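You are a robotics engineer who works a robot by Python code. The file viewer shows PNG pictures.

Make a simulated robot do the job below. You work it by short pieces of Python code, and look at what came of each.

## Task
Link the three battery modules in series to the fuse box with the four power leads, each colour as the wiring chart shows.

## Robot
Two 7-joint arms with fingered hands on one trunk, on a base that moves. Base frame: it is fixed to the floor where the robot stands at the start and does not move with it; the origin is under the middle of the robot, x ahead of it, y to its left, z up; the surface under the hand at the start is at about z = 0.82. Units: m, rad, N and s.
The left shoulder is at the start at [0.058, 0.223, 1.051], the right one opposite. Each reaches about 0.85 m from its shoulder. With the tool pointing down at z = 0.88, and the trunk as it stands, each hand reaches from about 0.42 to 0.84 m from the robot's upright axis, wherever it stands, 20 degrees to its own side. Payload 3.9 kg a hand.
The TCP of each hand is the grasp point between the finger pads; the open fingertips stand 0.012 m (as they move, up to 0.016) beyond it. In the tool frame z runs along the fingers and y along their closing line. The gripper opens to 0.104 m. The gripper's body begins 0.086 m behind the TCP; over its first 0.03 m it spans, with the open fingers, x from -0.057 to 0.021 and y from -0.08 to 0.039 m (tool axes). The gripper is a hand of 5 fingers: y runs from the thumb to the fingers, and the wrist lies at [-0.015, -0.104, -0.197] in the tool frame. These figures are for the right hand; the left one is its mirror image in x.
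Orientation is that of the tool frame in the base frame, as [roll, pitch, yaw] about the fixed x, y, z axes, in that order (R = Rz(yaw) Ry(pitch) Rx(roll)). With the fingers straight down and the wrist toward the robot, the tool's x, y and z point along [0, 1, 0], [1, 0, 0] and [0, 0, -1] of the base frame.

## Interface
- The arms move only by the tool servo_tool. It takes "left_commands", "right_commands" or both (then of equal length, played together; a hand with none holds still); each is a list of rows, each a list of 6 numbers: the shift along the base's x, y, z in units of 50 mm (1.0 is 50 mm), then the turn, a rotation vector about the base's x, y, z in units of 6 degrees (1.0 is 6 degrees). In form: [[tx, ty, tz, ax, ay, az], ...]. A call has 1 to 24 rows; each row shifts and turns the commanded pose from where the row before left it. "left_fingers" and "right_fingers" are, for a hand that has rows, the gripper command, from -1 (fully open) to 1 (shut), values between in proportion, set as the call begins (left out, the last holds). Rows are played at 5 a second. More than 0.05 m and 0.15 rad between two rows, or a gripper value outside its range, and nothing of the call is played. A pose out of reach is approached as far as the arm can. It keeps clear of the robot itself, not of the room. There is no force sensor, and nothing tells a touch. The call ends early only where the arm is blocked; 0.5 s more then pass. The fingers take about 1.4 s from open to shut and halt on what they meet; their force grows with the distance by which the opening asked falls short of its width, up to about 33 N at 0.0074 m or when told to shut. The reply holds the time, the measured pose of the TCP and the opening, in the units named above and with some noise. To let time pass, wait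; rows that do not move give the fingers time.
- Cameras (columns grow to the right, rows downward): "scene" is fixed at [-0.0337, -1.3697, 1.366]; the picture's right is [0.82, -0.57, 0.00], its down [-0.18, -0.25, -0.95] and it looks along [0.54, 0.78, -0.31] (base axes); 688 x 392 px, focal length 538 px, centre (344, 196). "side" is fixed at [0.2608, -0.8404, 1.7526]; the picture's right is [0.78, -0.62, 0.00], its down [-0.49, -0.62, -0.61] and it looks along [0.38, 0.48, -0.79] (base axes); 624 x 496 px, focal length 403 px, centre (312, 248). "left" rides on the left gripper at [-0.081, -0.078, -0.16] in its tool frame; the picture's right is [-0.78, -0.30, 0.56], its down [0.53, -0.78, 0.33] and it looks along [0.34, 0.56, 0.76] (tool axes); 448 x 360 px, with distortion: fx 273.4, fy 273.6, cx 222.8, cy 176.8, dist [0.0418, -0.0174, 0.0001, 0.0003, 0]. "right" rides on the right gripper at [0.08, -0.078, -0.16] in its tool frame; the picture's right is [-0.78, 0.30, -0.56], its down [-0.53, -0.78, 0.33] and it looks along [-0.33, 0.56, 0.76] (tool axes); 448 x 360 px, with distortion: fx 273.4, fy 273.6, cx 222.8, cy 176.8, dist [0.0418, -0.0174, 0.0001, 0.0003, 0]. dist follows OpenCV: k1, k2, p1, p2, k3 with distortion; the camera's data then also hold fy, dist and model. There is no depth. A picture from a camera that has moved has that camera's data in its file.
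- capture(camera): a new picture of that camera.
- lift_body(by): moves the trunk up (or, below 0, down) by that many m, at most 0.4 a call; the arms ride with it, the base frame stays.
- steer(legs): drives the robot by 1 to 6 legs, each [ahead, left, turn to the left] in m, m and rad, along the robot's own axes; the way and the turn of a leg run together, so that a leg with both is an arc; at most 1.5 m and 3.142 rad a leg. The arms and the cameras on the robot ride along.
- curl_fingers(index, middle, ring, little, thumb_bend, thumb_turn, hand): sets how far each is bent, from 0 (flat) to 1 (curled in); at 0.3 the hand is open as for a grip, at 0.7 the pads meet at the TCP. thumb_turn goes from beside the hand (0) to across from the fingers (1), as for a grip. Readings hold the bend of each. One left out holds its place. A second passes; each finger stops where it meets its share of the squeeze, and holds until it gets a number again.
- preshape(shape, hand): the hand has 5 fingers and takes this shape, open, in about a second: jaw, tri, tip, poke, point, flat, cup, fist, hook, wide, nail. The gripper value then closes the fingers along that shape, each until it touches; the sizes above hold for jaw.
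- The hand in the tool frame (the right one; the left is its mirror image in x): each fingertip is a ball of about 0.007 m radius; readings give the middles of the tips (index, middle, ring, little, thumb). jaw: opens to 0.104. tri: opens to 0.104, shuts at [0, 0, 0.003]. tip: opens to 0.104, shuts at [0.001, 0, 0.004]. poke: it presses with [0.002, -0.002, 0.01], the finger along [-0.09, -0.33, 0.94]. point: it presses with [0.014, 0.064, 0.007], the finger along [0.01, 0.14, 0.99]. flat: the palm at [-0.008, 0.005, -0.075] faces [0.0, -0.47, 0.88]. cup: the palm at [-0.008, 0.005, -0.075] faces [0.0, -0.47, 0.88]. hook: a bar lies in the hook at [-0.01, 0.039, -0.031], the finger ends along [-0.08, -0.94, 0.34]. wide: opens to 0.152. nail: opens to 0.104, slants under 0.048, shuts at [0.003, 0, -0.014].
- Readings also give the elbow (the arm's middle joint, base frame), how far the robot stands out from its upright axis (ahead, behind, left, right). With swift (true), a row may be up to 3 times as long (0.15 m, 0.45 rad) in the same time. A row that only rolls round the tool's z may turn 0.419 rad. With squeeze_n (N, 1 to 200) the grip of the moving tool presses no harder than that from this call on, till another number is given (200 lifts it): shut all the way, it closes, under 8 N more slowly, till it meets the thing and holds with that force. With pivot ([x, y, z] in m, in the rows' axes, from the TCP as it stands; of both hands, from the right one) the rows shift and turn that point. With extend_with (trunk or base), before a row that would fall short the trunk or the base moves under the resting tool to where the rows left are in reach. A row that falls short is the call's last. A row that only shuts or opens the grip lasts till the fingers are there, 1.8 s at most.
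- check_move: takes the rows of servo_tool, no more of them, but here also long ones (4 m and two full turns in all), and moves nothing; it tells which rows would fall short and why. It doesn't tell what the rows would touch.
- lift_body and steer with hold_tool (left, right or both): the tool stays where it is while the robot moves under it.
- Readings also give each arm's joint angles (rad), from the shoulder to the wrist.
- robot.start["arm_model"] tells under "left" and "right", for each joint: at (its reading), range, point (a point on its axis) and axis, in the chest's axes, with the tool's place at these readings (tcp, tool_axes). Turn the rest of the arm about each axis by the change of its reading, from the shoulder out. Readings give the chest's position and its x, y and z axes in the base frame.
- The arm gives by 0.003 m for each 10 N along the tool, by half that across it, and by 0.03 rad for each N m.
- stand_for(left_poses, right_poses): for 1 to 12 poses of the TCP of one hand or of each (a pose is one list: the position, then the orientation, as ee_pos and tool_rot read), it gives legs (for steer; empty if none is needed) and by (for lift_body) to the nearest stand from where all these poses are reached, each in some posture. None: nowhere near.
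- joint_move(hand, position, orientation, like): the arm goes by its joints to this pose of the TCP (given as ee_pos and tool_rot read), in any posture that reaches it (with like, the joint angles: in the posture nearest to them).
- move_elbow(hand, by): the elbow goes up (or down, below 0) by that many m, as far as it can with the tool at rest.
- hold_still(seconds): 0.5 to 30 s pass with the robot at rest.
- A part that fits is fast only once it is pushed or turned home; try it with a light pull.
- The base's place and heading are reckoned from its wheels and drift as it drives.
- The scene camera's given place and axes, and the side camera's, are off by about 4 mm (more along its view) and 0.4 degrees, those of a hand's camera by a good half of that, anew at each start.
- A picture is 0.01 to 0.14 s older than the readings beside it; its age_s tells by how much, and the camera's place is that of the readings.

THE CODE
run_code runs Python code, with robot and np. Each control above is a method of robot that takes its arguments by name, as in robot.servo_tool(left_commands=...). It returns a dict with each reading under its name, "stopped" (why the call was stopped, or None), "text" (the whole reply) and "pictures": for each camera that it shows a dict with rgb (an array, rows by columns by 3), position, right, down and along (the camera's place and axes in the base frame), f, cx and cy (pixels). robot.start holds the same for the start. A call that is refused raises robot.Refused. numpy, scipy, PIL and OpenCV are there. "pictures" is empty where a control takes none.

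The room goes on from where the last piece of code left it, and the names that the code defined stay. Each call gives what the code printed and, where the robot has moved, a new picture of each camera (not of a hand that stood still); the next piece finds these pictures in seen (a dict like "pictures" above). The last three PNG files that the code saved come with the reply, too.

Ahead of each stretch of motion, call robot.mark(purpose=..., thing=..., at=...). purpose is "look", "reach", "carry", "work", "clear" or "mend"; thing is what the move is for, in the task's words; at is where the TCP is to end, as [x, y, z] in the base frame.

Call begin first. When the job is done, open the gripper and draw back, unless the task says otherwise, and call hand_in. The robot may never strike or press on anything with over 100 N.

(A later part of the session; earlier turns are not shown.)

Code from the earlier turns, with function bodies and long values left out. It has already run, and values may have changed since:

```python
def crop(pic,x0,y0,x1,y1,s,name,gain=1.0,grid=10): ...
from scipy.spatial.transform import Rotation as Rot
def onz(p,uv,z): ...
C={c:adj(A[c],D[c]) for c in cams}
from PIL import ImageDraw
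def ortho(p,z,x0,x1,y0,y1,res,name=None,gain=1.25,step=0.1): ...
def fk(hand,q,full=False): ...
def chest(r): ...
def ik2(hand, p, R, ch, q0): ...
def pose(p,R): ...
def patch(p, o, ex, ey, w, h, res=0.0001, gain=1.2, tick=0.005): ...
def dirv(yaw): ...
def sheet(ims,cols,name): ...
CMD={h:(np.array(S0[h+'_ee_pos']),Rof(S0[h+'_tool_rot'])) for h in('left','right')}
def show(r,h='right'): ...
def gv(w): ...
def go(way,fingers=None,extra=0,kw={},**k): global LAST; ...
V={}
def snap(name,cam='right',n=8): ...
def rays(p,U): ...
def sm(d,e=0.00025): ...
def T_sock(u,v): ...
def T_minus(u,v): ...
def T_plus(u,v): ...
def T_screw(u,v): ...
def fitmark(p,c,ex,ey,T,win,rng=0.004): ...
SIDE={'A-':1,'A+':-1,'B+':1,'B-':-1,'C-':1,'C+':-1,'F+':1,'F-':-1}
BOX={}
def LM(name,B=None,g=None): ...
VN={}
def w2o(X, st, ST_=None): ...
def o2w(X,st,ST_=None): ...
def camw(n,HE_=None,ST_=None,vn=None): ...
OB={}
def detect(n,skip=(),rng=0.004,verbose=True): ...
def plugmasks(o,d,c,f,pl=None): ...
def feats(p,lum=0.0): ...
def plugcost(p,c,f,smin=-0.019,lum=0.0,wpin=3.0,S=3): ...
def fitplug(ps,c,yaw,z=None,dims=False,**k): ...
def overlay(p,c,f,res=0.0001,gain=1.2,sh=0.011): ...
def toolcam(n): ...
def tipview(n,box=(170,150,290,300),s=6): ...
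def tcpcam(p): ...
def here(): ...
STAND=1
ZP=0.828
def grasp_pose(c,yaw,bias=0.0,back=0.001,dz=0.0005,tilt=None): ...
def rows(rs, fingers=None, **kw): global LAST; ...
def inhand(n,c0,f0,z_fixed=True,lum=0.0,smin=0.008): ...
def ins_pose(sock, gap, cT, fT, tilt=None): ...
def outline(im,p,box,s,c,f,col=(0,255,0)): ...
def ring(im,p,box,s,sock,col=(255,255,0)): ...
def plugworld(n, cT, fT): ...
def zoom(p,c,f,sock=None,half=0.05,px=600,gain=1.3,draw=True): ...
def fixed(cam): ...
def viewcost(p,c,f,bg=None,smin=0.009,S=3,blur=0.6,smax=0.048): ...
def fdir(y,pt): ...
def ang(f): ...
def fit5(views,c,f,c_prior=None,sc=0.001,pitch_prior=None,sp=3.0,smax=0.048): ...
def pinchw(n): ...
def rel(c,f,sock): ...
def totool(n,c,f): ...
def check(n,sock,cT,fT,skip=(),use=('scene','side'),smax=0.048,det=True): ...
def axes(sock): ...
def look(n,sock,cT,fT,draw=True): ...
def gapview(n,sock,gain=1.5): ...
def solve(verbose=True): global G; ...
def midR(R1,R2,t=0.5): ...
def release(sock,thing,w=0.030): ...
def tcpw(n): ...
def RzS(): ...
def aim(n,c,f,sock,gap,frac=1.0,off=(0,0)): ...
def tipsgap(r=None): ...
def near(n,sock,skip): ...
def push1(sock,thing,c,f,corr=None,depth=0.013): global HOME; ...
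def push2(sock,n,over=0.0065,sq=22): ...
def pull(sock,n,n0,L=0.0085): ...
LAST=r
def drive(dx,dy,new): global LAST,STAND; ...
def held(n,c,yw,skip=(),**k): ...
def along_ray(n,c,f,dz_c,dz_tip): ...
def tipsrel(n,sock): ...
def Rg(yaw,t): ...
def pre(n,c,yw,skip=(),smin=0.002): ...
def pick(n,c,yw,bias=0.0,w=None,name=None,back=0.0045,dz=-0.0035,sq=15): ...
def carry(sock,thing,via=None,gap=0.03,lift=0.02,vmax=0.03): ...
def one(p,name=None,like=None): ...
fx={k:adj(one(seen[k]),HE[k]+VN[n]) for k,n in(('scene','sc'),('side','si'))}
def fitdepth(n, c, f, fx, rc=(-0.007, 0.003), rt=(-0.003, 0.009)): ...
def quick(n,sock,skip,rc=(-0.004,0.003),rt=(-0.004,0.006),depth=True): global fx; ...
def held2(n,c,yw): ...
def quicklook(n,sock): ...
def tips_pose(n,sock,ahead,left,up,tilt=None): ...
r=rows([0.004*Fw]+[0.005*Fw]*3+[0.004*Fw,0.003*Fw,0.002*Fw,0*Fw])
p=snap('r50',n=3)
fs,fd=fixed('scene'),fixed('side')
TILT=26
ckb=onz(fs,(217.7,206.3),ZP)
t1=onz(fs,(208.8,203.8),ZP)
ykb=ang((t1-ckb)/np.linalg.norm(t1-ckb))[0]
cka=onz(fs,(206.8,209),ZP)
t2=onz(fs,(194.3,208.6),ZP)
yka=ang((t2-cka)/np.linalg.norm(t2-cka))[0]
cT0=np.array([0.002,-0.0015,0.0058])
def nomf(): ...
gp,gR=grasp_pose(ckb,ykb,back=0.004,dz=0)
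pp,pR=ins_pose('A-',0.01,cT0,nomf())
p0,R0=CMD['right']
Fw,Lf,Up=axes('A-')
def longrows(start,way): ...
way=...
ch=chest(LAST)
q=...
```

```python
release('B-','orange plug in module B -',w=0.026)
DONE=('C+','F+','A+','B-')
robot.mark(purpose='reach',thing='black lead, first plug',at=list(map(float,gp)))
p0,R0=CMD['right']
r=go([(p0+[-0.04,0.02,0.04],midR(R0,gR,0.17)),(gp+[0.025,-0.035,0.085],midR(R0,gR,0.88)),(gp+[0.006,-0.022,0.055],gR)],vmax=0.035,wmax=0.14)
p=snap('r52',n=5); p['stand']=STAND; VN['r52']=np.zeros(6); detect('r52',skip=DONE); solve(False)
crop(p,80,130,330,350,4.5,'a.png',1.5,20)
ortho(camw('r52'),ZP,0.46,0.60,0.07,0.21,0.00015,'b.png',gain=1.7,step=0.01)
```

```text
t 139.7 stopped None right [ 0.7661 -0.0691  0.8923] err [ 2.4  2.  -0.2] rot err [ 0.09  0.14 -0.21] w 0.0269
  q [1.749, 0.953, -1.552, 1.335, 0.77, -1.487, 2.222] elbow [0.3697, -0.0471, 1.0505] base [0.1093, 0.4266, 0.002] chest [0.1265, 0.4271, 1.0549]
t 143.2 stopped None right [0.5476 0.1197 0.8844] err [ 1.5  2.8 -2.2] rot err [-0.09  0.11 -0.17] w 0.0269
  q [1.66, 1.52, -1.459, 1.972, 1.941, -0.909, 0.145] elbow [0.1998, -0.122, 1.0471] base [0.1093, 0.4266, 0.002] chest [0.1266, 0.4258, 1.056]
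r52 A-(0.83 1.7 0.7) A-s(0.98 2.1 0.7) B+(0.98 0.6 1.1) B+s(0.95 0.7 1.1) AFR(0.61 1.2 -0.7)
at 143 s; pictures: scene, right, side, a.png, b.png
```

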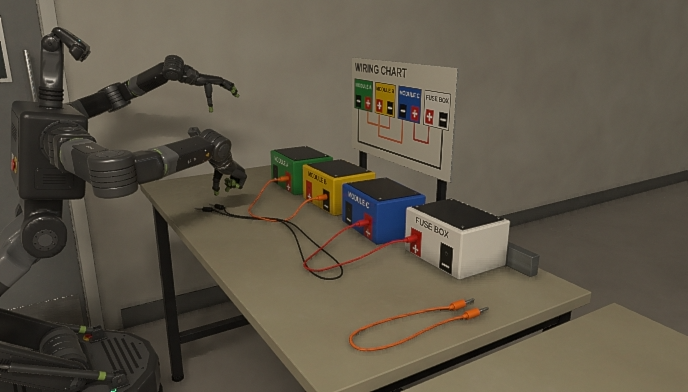

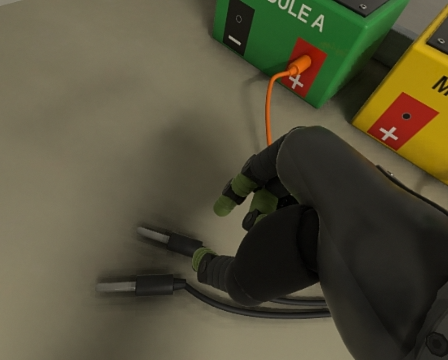

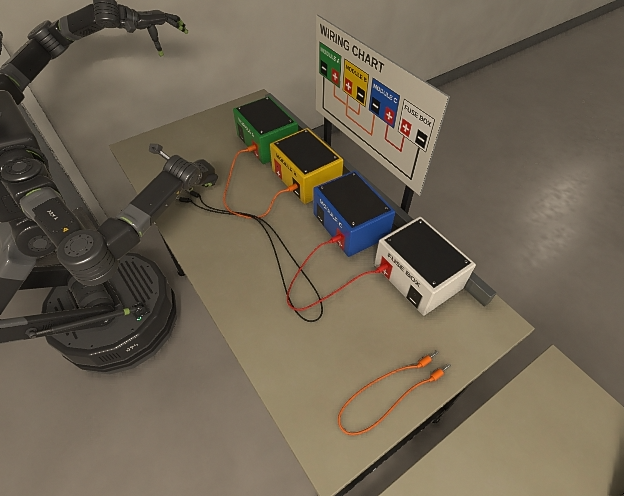

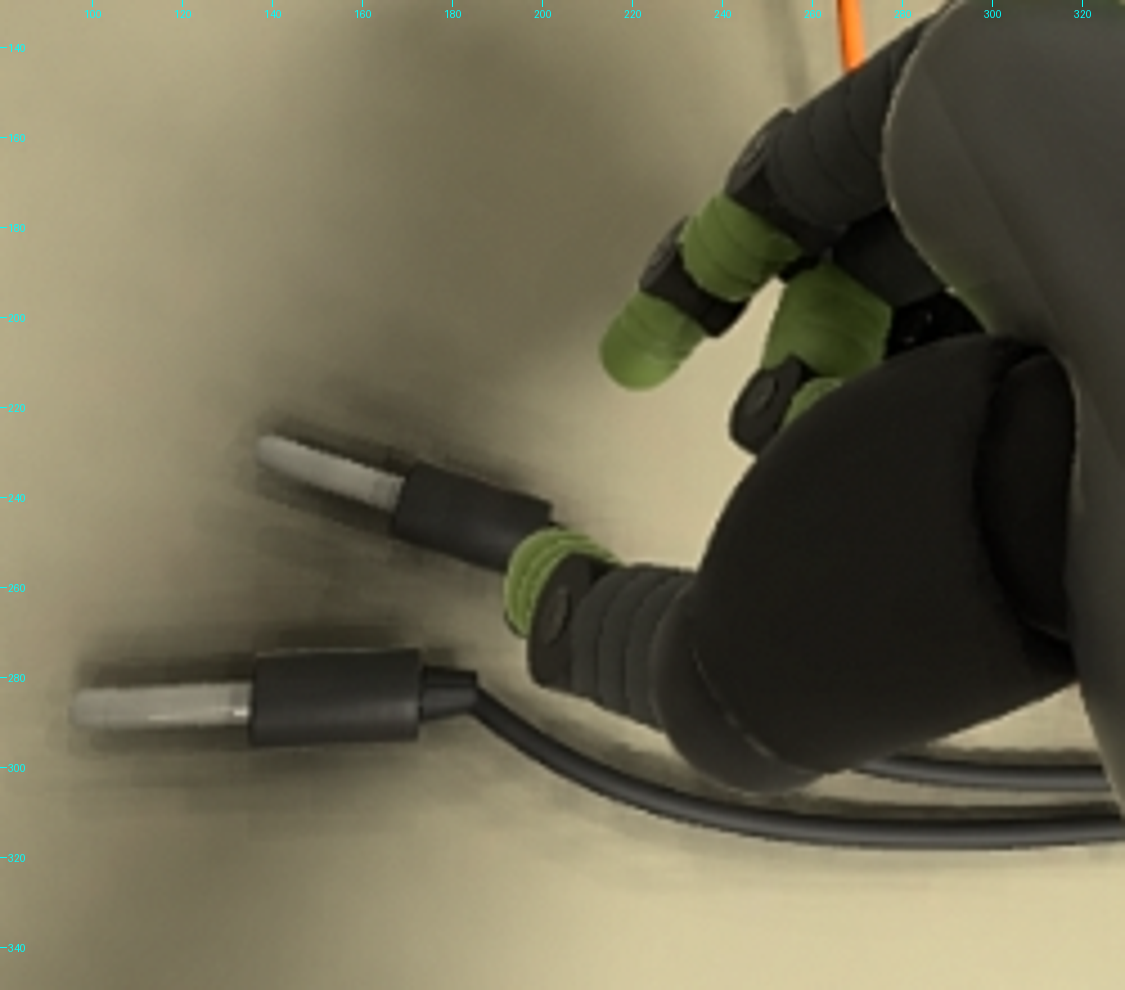

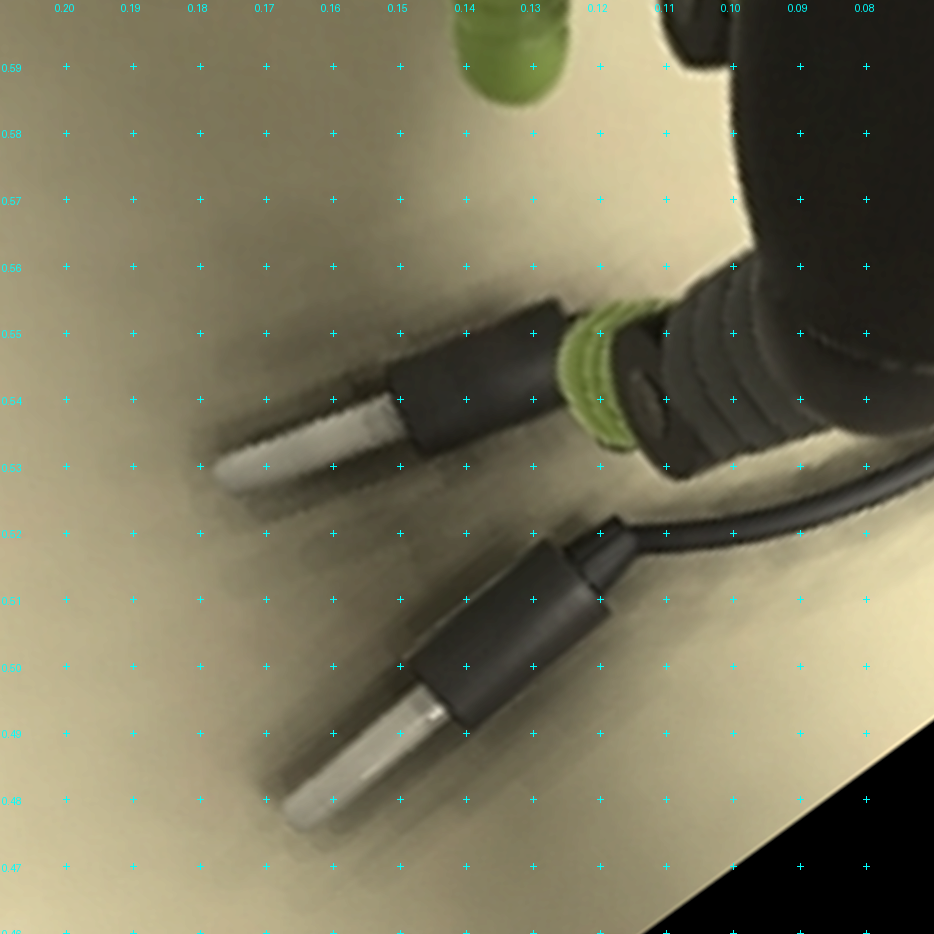

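```python
ckb,ykb=np.array([0.5432,0.1360,ZP]),109.5
gp,gR=grasp_pose(ckb,ykb,back=0.0,dz=0,bias=-0.002)
err=w2o(tcpw('r52')[0],STAND)-CMD['right'][0]; err[2]=0; print(err)
r=go([(gp-err+[0,0,0.018],gR)],vmax=0.015,fingers=gv(0.0225)); print(r['right_fingertips'][0],r['right_fingertips'][4])
p=snap('r53',n=4); p['stand']=STAND; VN['r53']=np.zeros(6); detect('r53',skip=DONE); solve(False)
def orthotips(n,x0,x1,y0,y1,name):
    res=0.00015; im=ortho(camw(n),ZP,x0,x1,y0,y1,res,None,gain=1.8,step=0.01); d=ImageDraw.Draw(im); tw,M=tcpw(n)
    for i in(0,4):
        P=tw+M@V[n]['read']['right_fingertips'][i]; u,v=(y1-P[1])/res,(x1-P[0])/res; rr=0.0075/res; d.ellipse([u-rr,v-rr,u+rr,v+rr],outline=(255,0,255)); print(P)
    im.save(name)
orthotips('r53',0.46,0.60,0.07,0.21,'a.png')
```

```text
[0.0008 0.0023 0.    ]
t 144.6 stopped None right [0.5447 0.1384 0.85  ] err [1.4 2.2 0.4] rot err [-0.14  0.09 -0.04] w 0.0202
  q [1.59, 1.499, -1.499, 2.016, 1.862, -0.796, 0.185] elbow [0.2081, -0.1232, 1.0449] base [0.1093, 0.4266, 0.002] chest [0.1266, 0.4259, 1.056]
[0.0001, 0.018, 0.004] [-0.0002, -0.0193, 0.0029]
r53 A-s(0.98 0.5 -0.7)
[0.5637 0.1418 0.8464]
[0.5288 0.1288 0.8474]
at 145 s; pictures: scene, right, side, a.png
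```

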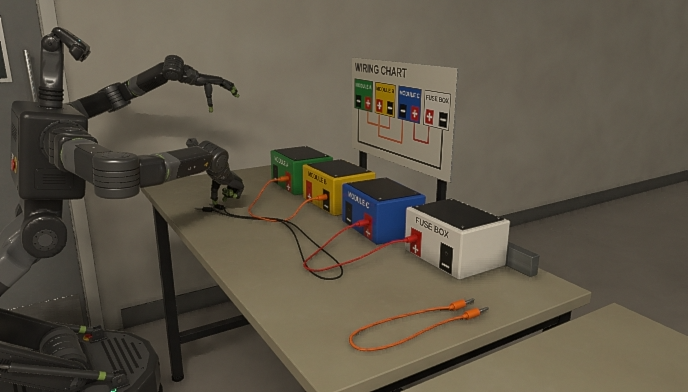

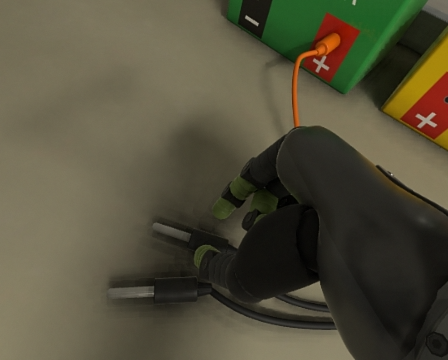

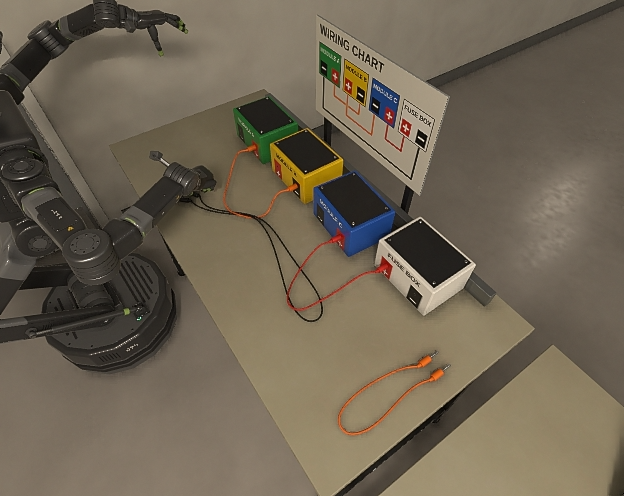

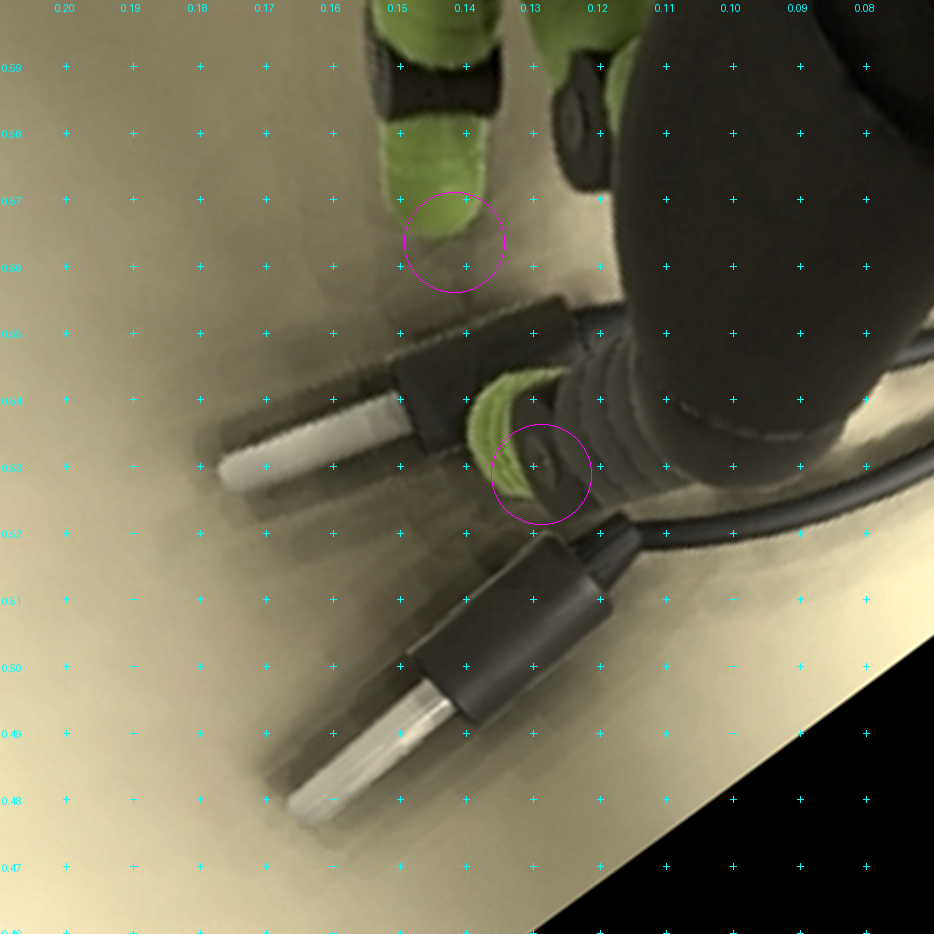

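```python
ckb=np.array([0.5437,0.1355,ZP])
r=go([(CMD['right'][0]+[-0.0005,0.0008,-0.021],None)],vmax=0.009); print(r['right_fingertips'][0],r['right_fingertips'][4])
r=rows([[0,0,0]]*5,fingers=1.0,squeeze_n=8); print(r['right_fingertips'],tipsgap())
p=snap('r54',n=3); p['stand']=STAND; VN['r54']=np.zeros(6); detect('r54',skip=DONE)
if OB['r54']: solve(False)
cT,fT=held2('r54',ckb,ykb)
```

```text
t 145.9 stopped None right [0.5445 0.1389 0.8327] err [1.7 1.9 4.1] rot err [-0.1  -0.01 -0.26] w 0.0214
  q [1.511, 1.485, -1.501, 2.005, 1.843, -0.733, 0.162] elbow [0.2106, -0.1209, 1.0463] base [0.1093, 0.4266, 0.002] chest [0.1232, 0.4259, 1.0604]
[0.0001, 0.018, 0.004] [-0.0002, -0.0193, 0.0029]
t 148.3 stopped None right [0.5437 0.139  0.8332] err [0.9 2.  4.6] rot err [-0.12  0.04 -0.29] w 0.0104
  q [1.511, 1.485, -1.501, 2.005, 1.843, -0.737, 0.164] elbow [0.2106, -0.1209, 1.0463] base [0.1093, 0.4266, 0.002] chest [0.123, 0.4259, 1.0603]
[[0.0009, 0.0106, 0.0044], [-0.0091, -0.0032, -0.0555], [-0.0256, -0.0061, -0.0642], [-0.0361, -0.0066, -0.0703], [0.0011, -0.013, 0.0027]] 0.023661994844053194
r54 
held [0.5452 0.1393 0.828 ] (np.float64(112.34540220096724), np.float64(0.0)) [ 0.0004 -0.0004  0.0054] [ 0.8984 -0.0548  0.4357] tips z [np.float64(0.8290725374089666), np.float64(0.8307318159444516)] gap 0.023661994844053194
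at 148 s; pictures: scene, right, side, b.png
```

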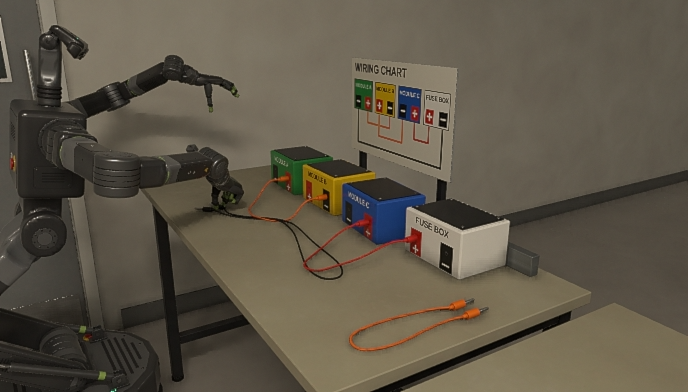

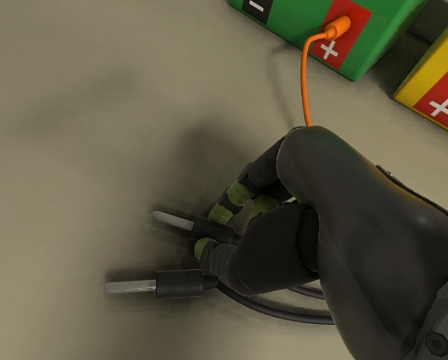

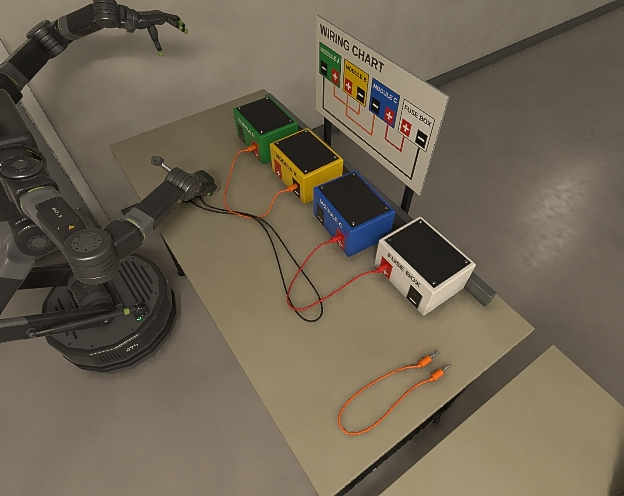

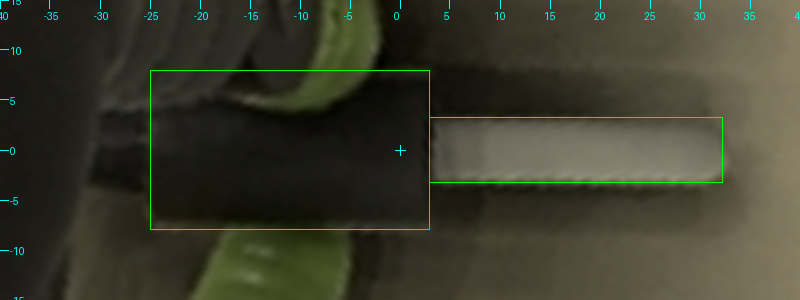

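```python
fT=nomf()+[0,-0.035,0]; fT/=np.linalg.norm(fT)
pp,pR=ins_pose('A-',0.009,cT,fT); pp=pp-[0.0012,0.003,0.0]; p0,R0=CMD['right']; Fw,Lf,Up=axes('A-')
robot.mark(purpose='carry',thing='black lead, first plug to module A -',at=list(map(float,pp+0.037*Fw)))
r=go([(p0+[0,0,0.016],R0),(p0+[0.02,0.04,0.045],midR(R0,pR,0.15)),(np.array([0.635,0.27,0.882]),midR(R0,pR,0.55)),(np.array([0.715,0.305,0.877]),midR(R0,pR,0.95)),(pp,pR)],vmax=0.022,wmax=0.14)
print(r['right_fingertips'],tipsgap())
```

```text
t 153.4 stopped None right [0.7567 0.2858 0.8737] err [1.4 2.3 0.5] rot err [ 0.07 -0.08 -0.09] w 0.0087
  q [1.721, 0.202, -1.581, 1.199, 0.89, -1.958, 2.717] elbow [0.4866, 0.1577, 1.0492] base [0.1093, 0.4266, 0.002] chest [0.1259, 0.4284, 1.0614]
[[-0.0007, 0.0133, 0.0045], [-0.0073, -0.0035, -0.0546], [-0.0251, -0.0063, -0.0618], [-0.0359, -0.0055, -0.068], [0.0008, -0.0128, 0.0026]] 0.026212020143438007
at 153 s; pictures: scene, right, side
```

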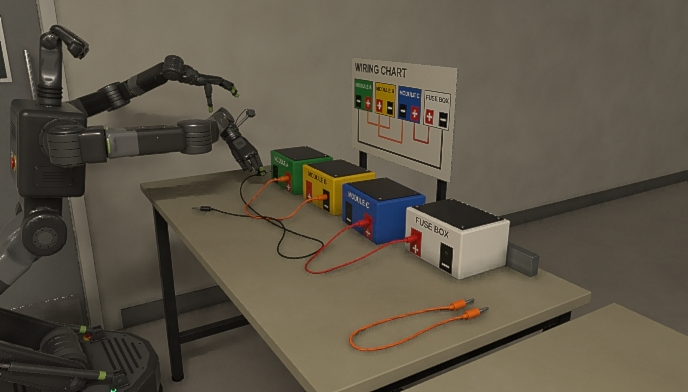

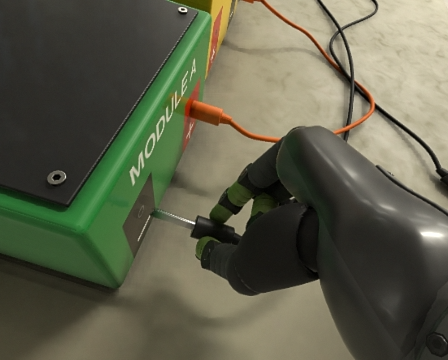

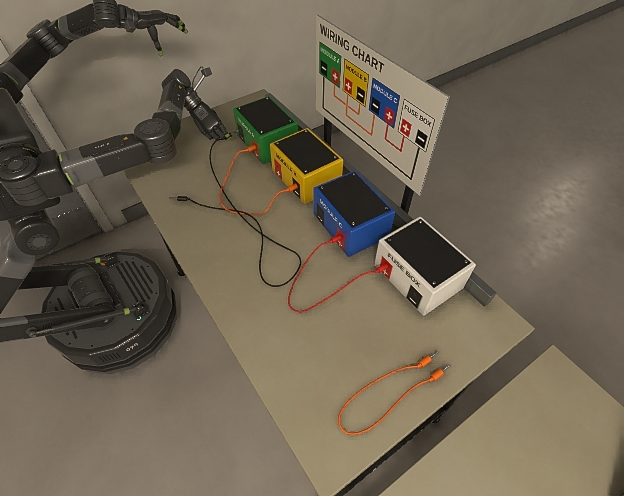

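```python
E=quick('r55','A-',DONE,rc=(-0.004,0.002),rt=(-0.004,0.007))
```

```text
r55 AFL(0.80 1.5 0.0) AFR(0.72 1.5 -0.6)
carried over: tip: ahead -8.8 left -0.9 up 0.6 mm; yaw -0.1 pitch 0.0
hand fit: tip: ahead -6.4 left -2.3 up 0.3 mm; yaw -2.1 pitch -0.0
scene [-0.0033  0.0037]
side [-0.0019  0.0051]
-0.0033 0.004400000000000001
depth fit: tip: ahead -7.4 left -0.4 up 4.7 mm; yaw 2.2 pitch 10.3
at 153 s; pictures: a.png
```

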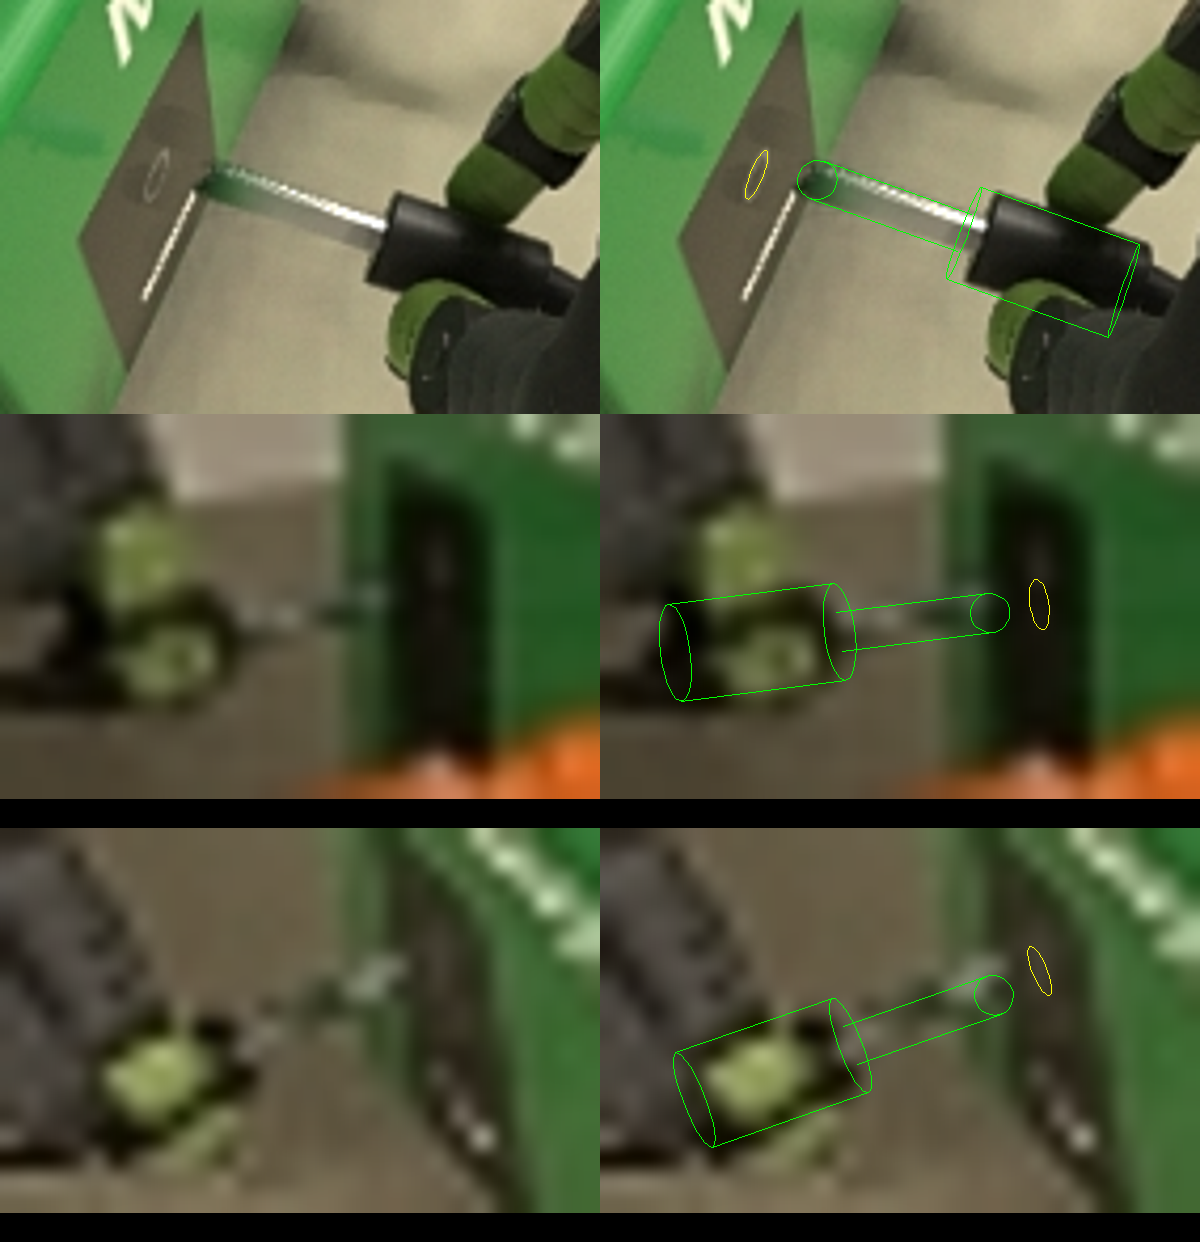

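```python
c2,f2=E[1]
cands=[along_ray('r55',c2-0.0025*f2,f2,-0.001,dz) for dz in(0.002,0.0045)]
ims=[overlay(toolcam(n),cT,fT,gain=1.8,res=0.000133) for n in('r54','r55')]
for cc,ff in cands:
    print(rel(cc,ff,'A-')); ims+=[zoom(fx[k],cc,ff,'A-',gain=2.0,half=0.04) for k in fx]
sheet(ims,2,'a.png')
```

```text
tip: ahead -9.3 left -1.4 up 2.3 mm; yaw -0.4 pitch 4.0
tip: ahead -9.9 left -0.3 up 4.8 mm; yaw 1.0 pitch 7.4
at 153 s; pictures: a.png
```

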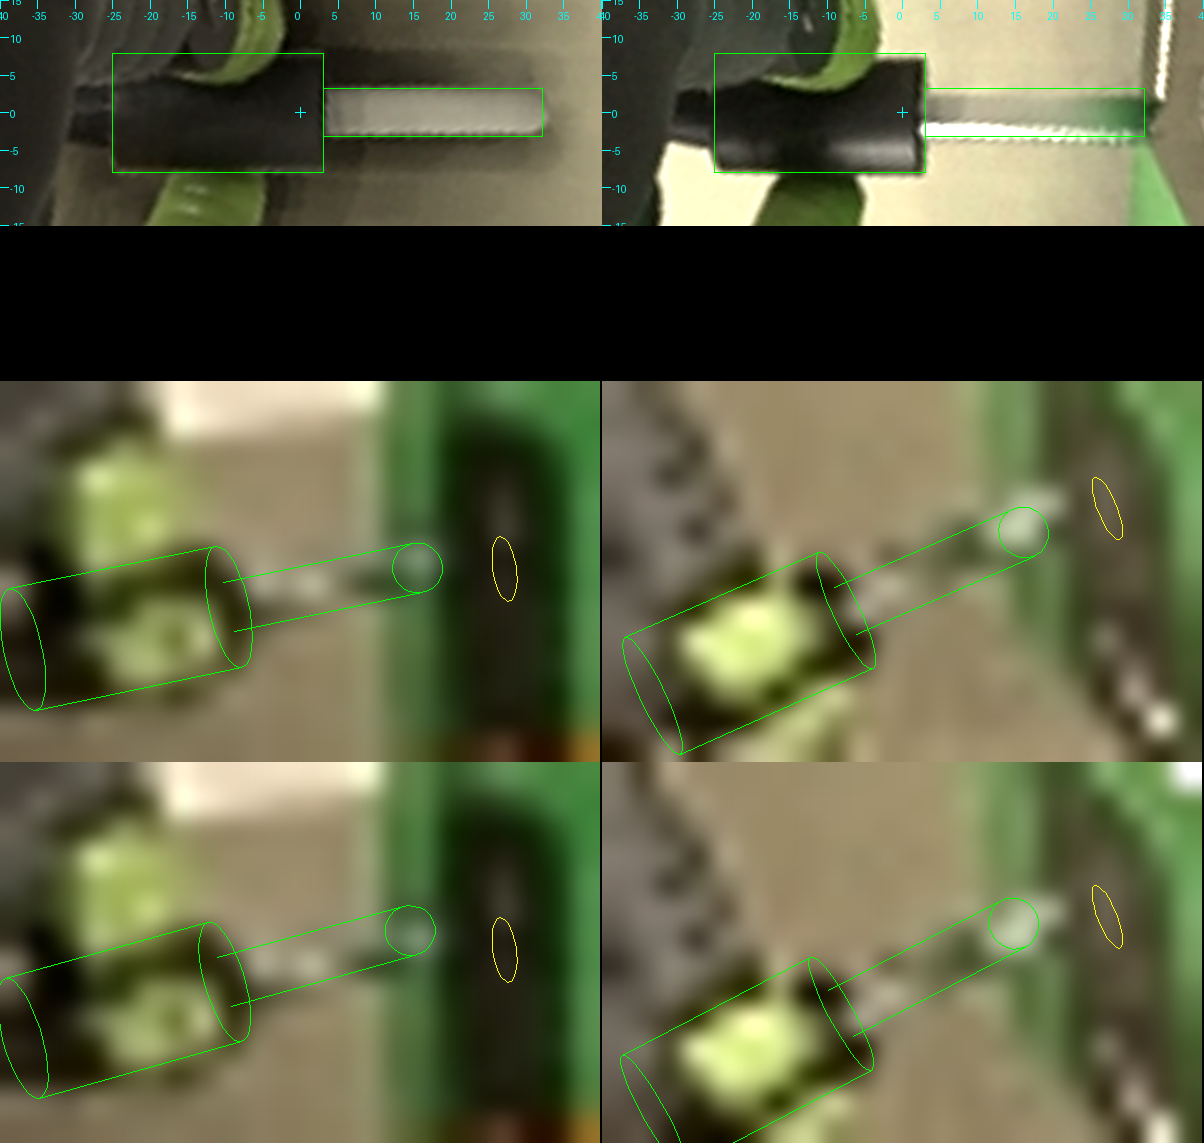

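```python
cc,ff=along_ray('r55',c2-0.0015*f2,f2,-0.001,0.0035); cT,fT=totool('r55',cc,ff); print(rel(cc,ff,'A-'))
robot.mark(purpose='work',thing='black plug into module A -',at=list(map(float,CMD['right'][0]+0.037*Fw)))
r=rows([0.003*Fw+0.0008*Lf-0.0038*Up,0.004*Fw,0.004*Fw,0.004*Fw+0.0005*Up]); print(tipsgap(),r['right_fingertips'][0],r['right_fingertips'][4])
```

```text
tip: ahead -8.7 left -0.8 up 3.8 mm; yaw 0.4 pitch 6.0
t 154.7 stopped None right [0.772  0.2864 0.8715] err [1.6 3.4 1.6] rot err [ 0.04  0.04 -0.17] w 0.0087
  q [1.719, 0.168, -1.585, 1.105, 0.874, -1.918, 2.67] elbow [0.4877, 0.1723, 1.0526] base [0.1093, 0.4266, 0.002] chest [0.126, 0.4284, 1.0614]
0.025905983864736734 [0.0016, 0.0117, 0.005] [0.0024, -0.0141, 0.0028]
at 155 s; pictures: scene, right, side
```

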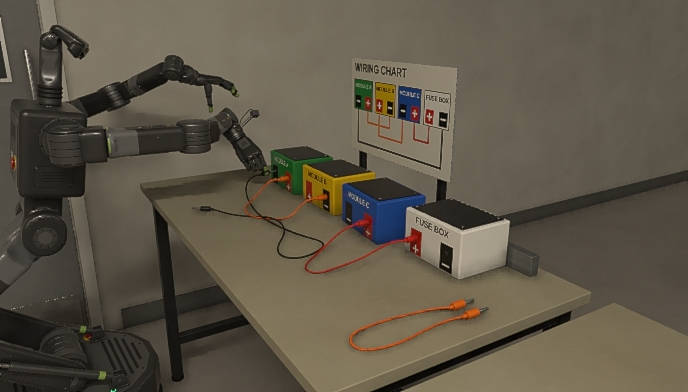

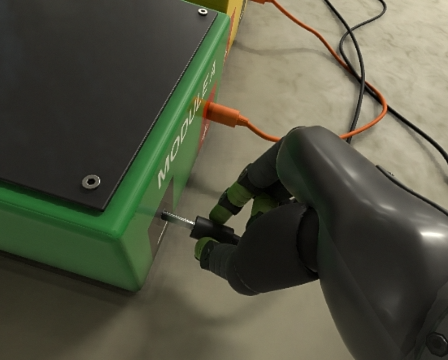

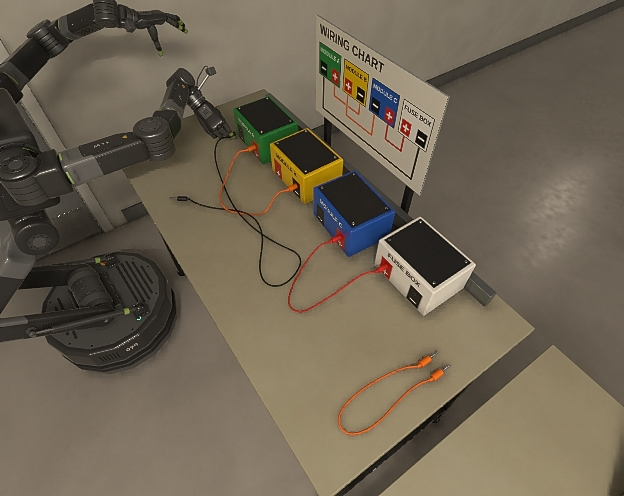

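```python
quicklook('r56','A-')
```

```text
r56 AFL(0.80 -1.0 -0.4) AFR(0.75 -1.0 -0.2)
if no slip: tip: ahead 6.3 left 1.0 up 1.4 mm; yaw 0.3 pitch 5.9 [array([-36.6, -11.1,  -0.9]), array([-35.9,  14.7,   1.5])]
at 155 s; pictures: a.png
```

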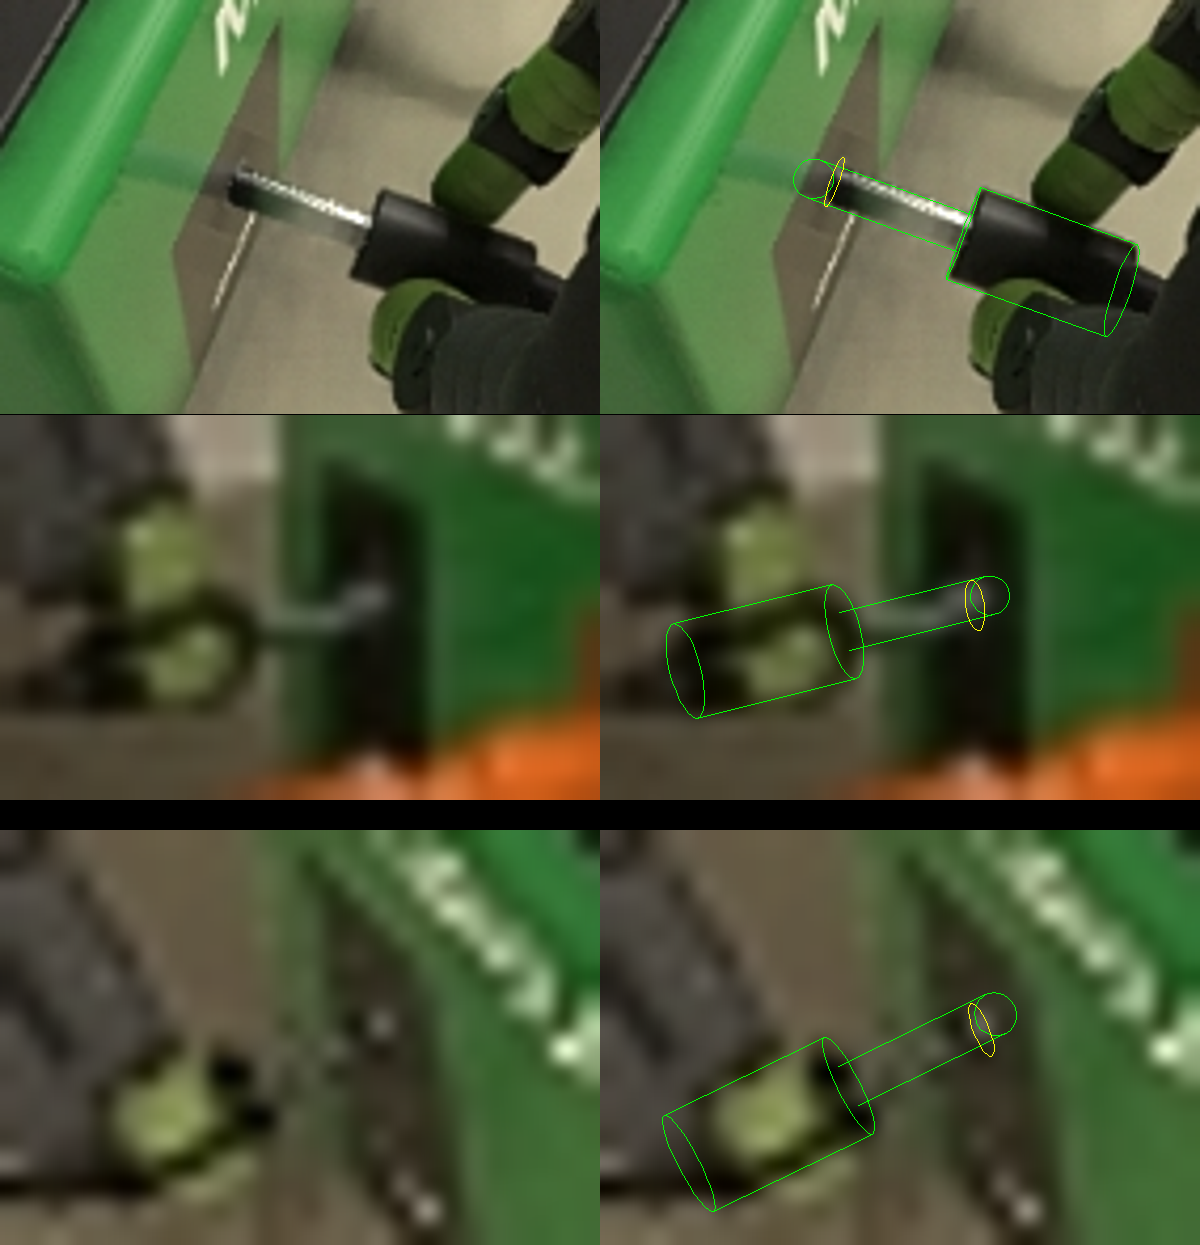

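```python
r=rows([0.003*Fw-0.0008*Lf+0.0005*Up,0.0035*Fw-0.0005*Lf+0.0005*Up]); print(tipsgap())
r=rows([0*Fw,-0.003*Fw-0.001*Up,-0.004*Fw-0.001*Up],fingers=gv(0.021)); print(tipsgap())
p=snap('r57',n=2); p['stand']=STAND; VN['r57']=np.zeros(6); detect('r57',skip=tuple(SIDE)); solve(False); print(tipsrel('r57','A-'))
def gapview(n,sock,gain=1.5):
    q=camw(n); s=LM(sock); F=dirv(BOX[sock[0]][2]); e=np.cross(F,s-q['position']); e/=np.linalg.norm(e)
    return patch(q,s-0.02*F,F,e,0.07,0.034,res=0.00007,gain=gain)
gapview('r57','A-',2.2).save('a.png')
```

```text
t 155.6 stopped None right [0.7769 0.2854 0.872 ] err [0.2 4.3 1.1] rot err [ 0.04  0.1  -0.11] w 0.0103
  q [1.721, 0.159, -1.585, 1.072, 0.873, -1.904, 2.649] elbow [0.4864, 0.1723, 1.0525] base [0.1092, 0.4267, 0.002] chest [0.1252, 0.4277, 1.0609]
0.026160657484092402
t 157.6 stopped None right [0.7715 0.2864 0.869 ] err [1.8 4.7 0.1] rot err [ 0.02 -0.07 -0.11] w 0.0184
  q [1.712, 0.171, -1.581, 1.114, 0.869, -1.922, 2.674] elbow [0.4894, 0.1686, 1.048] base [0.1093, 0.4266, 0.002] chest [0.1258, 0.4274, 1.061]
0.03699270198295875
r57 AFL(0.82 -0.0 0.7) AFR(0.76 0.1 -0.9)
[array([-38.8, -18.5,  -2.6]), array([-39.9,  18.5,  -1.6])]
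at 158 s; pictures: scene, right, side, a.png
```

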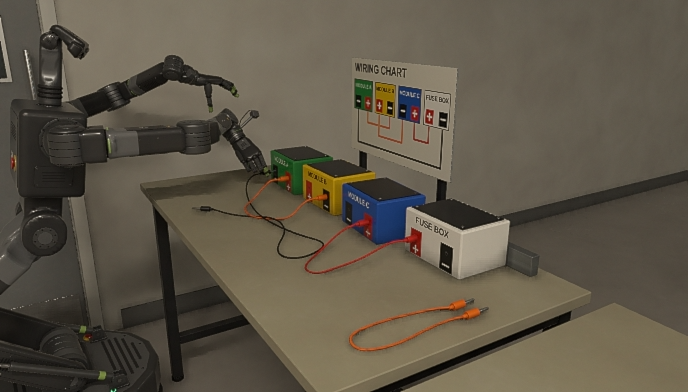

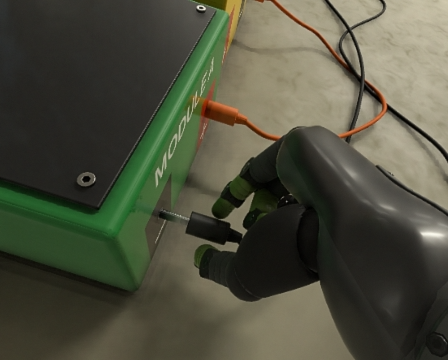

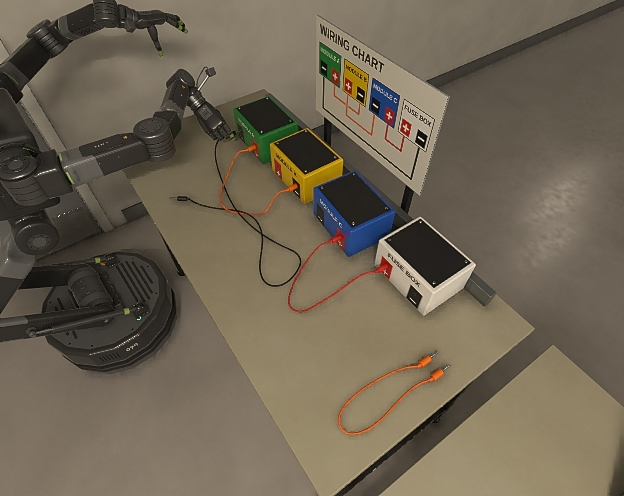

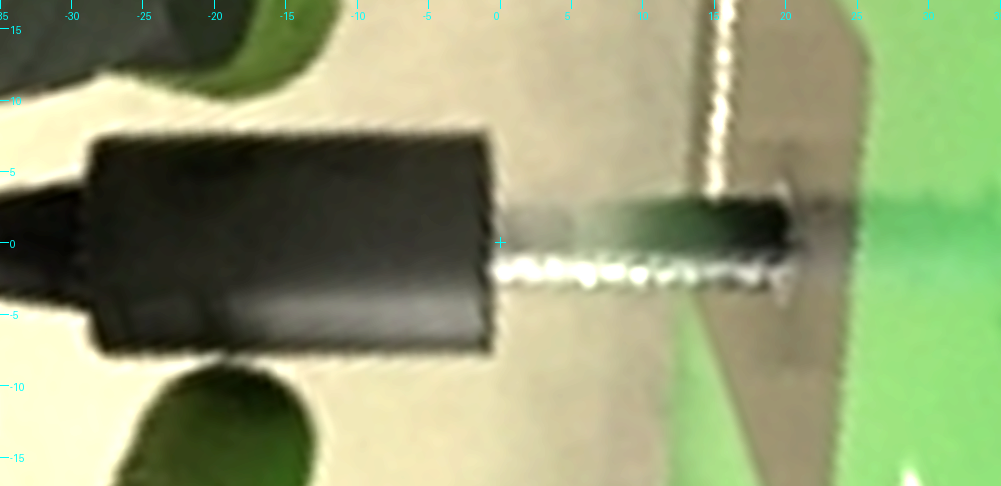

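```python
def firm_push(sock,n,gap,dz=0.0005,dl=0.0,over=0.0085):
    Fw,Lf,Up=axes(sock)
    r=rows([dz*Up+dl*Lf]+[0*Fw]*3,fingers=1.0,squeeze_n=22); print(tipsgap(),r['right_fingertips'][0],r['right_fingertips'][4])
    if tipsgap()<0.019: print('no grip'); return
    r=rows([gap/4*Fw]*4+[over*0.45*Fw,over*0.33*Fw,over*0.22*Fw,0*Fw]); print(tipsgap(),r['right_fingertips'][0],r['right_fingertips'][4])
    p=snap(n,n=3); p['stand']=STAND; VN[n]=np.zeros(6); gapview(n,sock,2.0).save('a.png'); print(tipsrel(n,sock))
firm_push('A-','r58',0.0205,dz=0.0012)
```

```text
t 158.9 stopped None right [0.7714 0.2849 0.8713] err [1.7 3.2 1.2] rot err [-0.06  0.17 -0.11] w 0.0082
  q [1.733, 0.175, -1.607, 1.117, 0.901, -1.911, 2.683] elbow [0.4884, 0.168, 1.051] base [0.1093, 0.4266, 0.002] chest [0.1259, 0.4275, 1.0613]
0.023940551372096674 [0.0007, 0.0116, 0.0041] [-0.0006, -0.0123, 0.0036]
t 161.0 stopped None right [0.7953 0.2854 0.8634] err [-3.3  6.2 -6.7] rot err [-0.05  0.69 -0.31] w 0.0077
  q [1.721, 0.103, -1.611, 0.932, 0.88, -1.84, 2.595] elbow [0.4899, 0.1914, 1.0503] base [0.1093, 0.4267, 0.002] chest [0.1253, 0.4278, 1.0585]
0.016405486887014358 [0.0006, 0.0084, 0.0024] [-0.0081, -0.0053, 0.0]
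[array([-16. ,  -6.6,  -7.5]), array([-24.4,   7.4,  -9.1])]
at 161 s; pictures: scene, right, side, a.png
```

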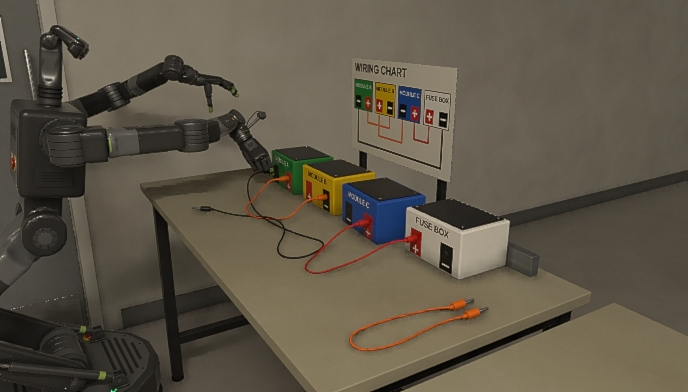

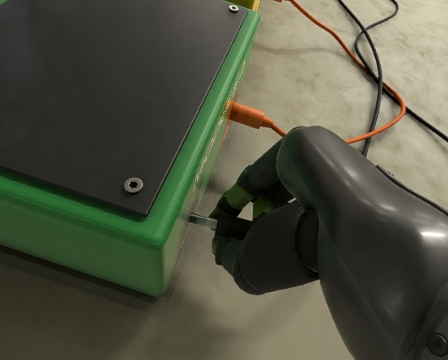

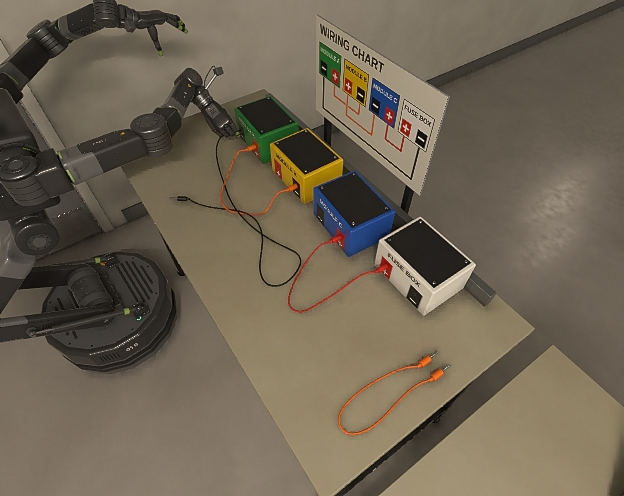

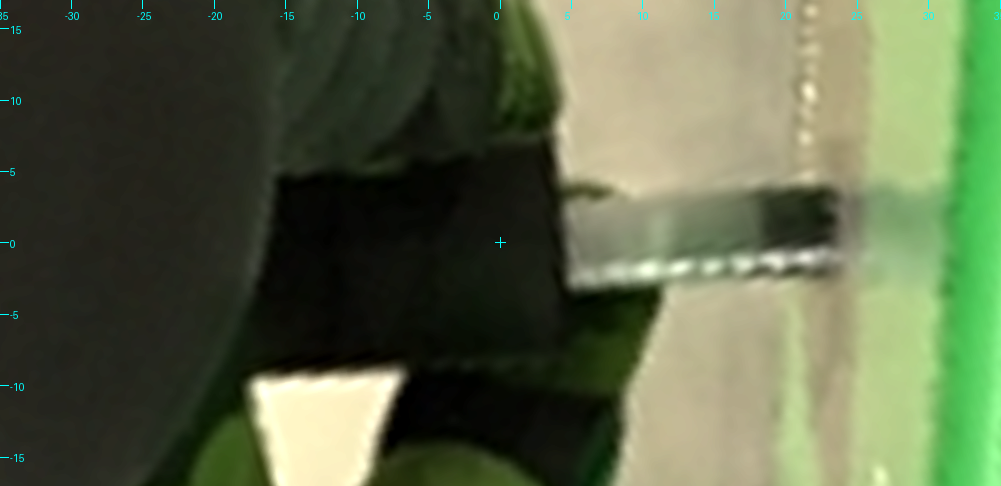

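```python
robot.mark(purpose='mend',thing='black plug in module A -',at=list(map(float,CMD['right'][0]-0.03*Fw)))
r=rows([-0.006*Fw-0.004*Up,-0.002*Fw,0*Fw,0*Fw],fingers=gv(0.026)); print(tipsgap())
r=rows([-0.007*Fw+0.002*Up,-0.008*Fw+0.002*Up,-0.005*Fw]); print(tipsgap())
p=snap('r59',n=5); p['stand']=STAND; VN['r59']=np.zeros(6); detect('r59',skip=tuple(SIDE),rng=0.006); ob59=OB.pop('r59')
fs,fd=fixed('scene'),fixed('side')
gapview('r59','A-',2.2).save('a.png')
sheet([crop(q,*b,8,None,1.6,0) for q,b in((C['side'],(225,85,305,170)),(fd,(225,85,305,170)))],2,'b.png')
f=dirv(BOX['A'][2]); c=LM('A-')-0.031*f
sheet([zoom(q,c,f,'A-',draw=dr,gain=1.8) for q in(camw('r59'),fs,fd) for dr in(False,True)],2,'c.png')
```

```text
t 162.5 stopped None right [0.7916 0.2825 0.8658] err [ 0.9  2.6 -0.3] rot err [-0.06  0.17 -0.4 ] w 0.0244
  q [1.723, 0.126, -1.606, 0.981, 0.871, -1.854, 2.616] elbow [0.4909, 0.1832, 1.0521] base [0.1093, 0.4266, 0.002] chest [0.126, 0.4272, 1.0598]
0.04223470137221287
t 163.5 stopped None right [0.772  0.2852 0.868 ] err [ 1.3  3.6 -2.1] rot err [ 0.04  0.04 -0.11] w 0.0251
  q [1.721, 0.175, -1.588, 1.115, 0.878, -1.918, 2.676] elbow [0.4889, 0.1687, 1.0503] base [0.1093, 0.4267, 0.002] chest [0.1259, 0.4272, 1.0597]
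0.04161886591439031
r59 AFL(0.76 5.3 -0.4) AFR(0.74 2.8 -0.4)
at 164 s; pictures: scene, right, side, a.png, b.png, c.png
```

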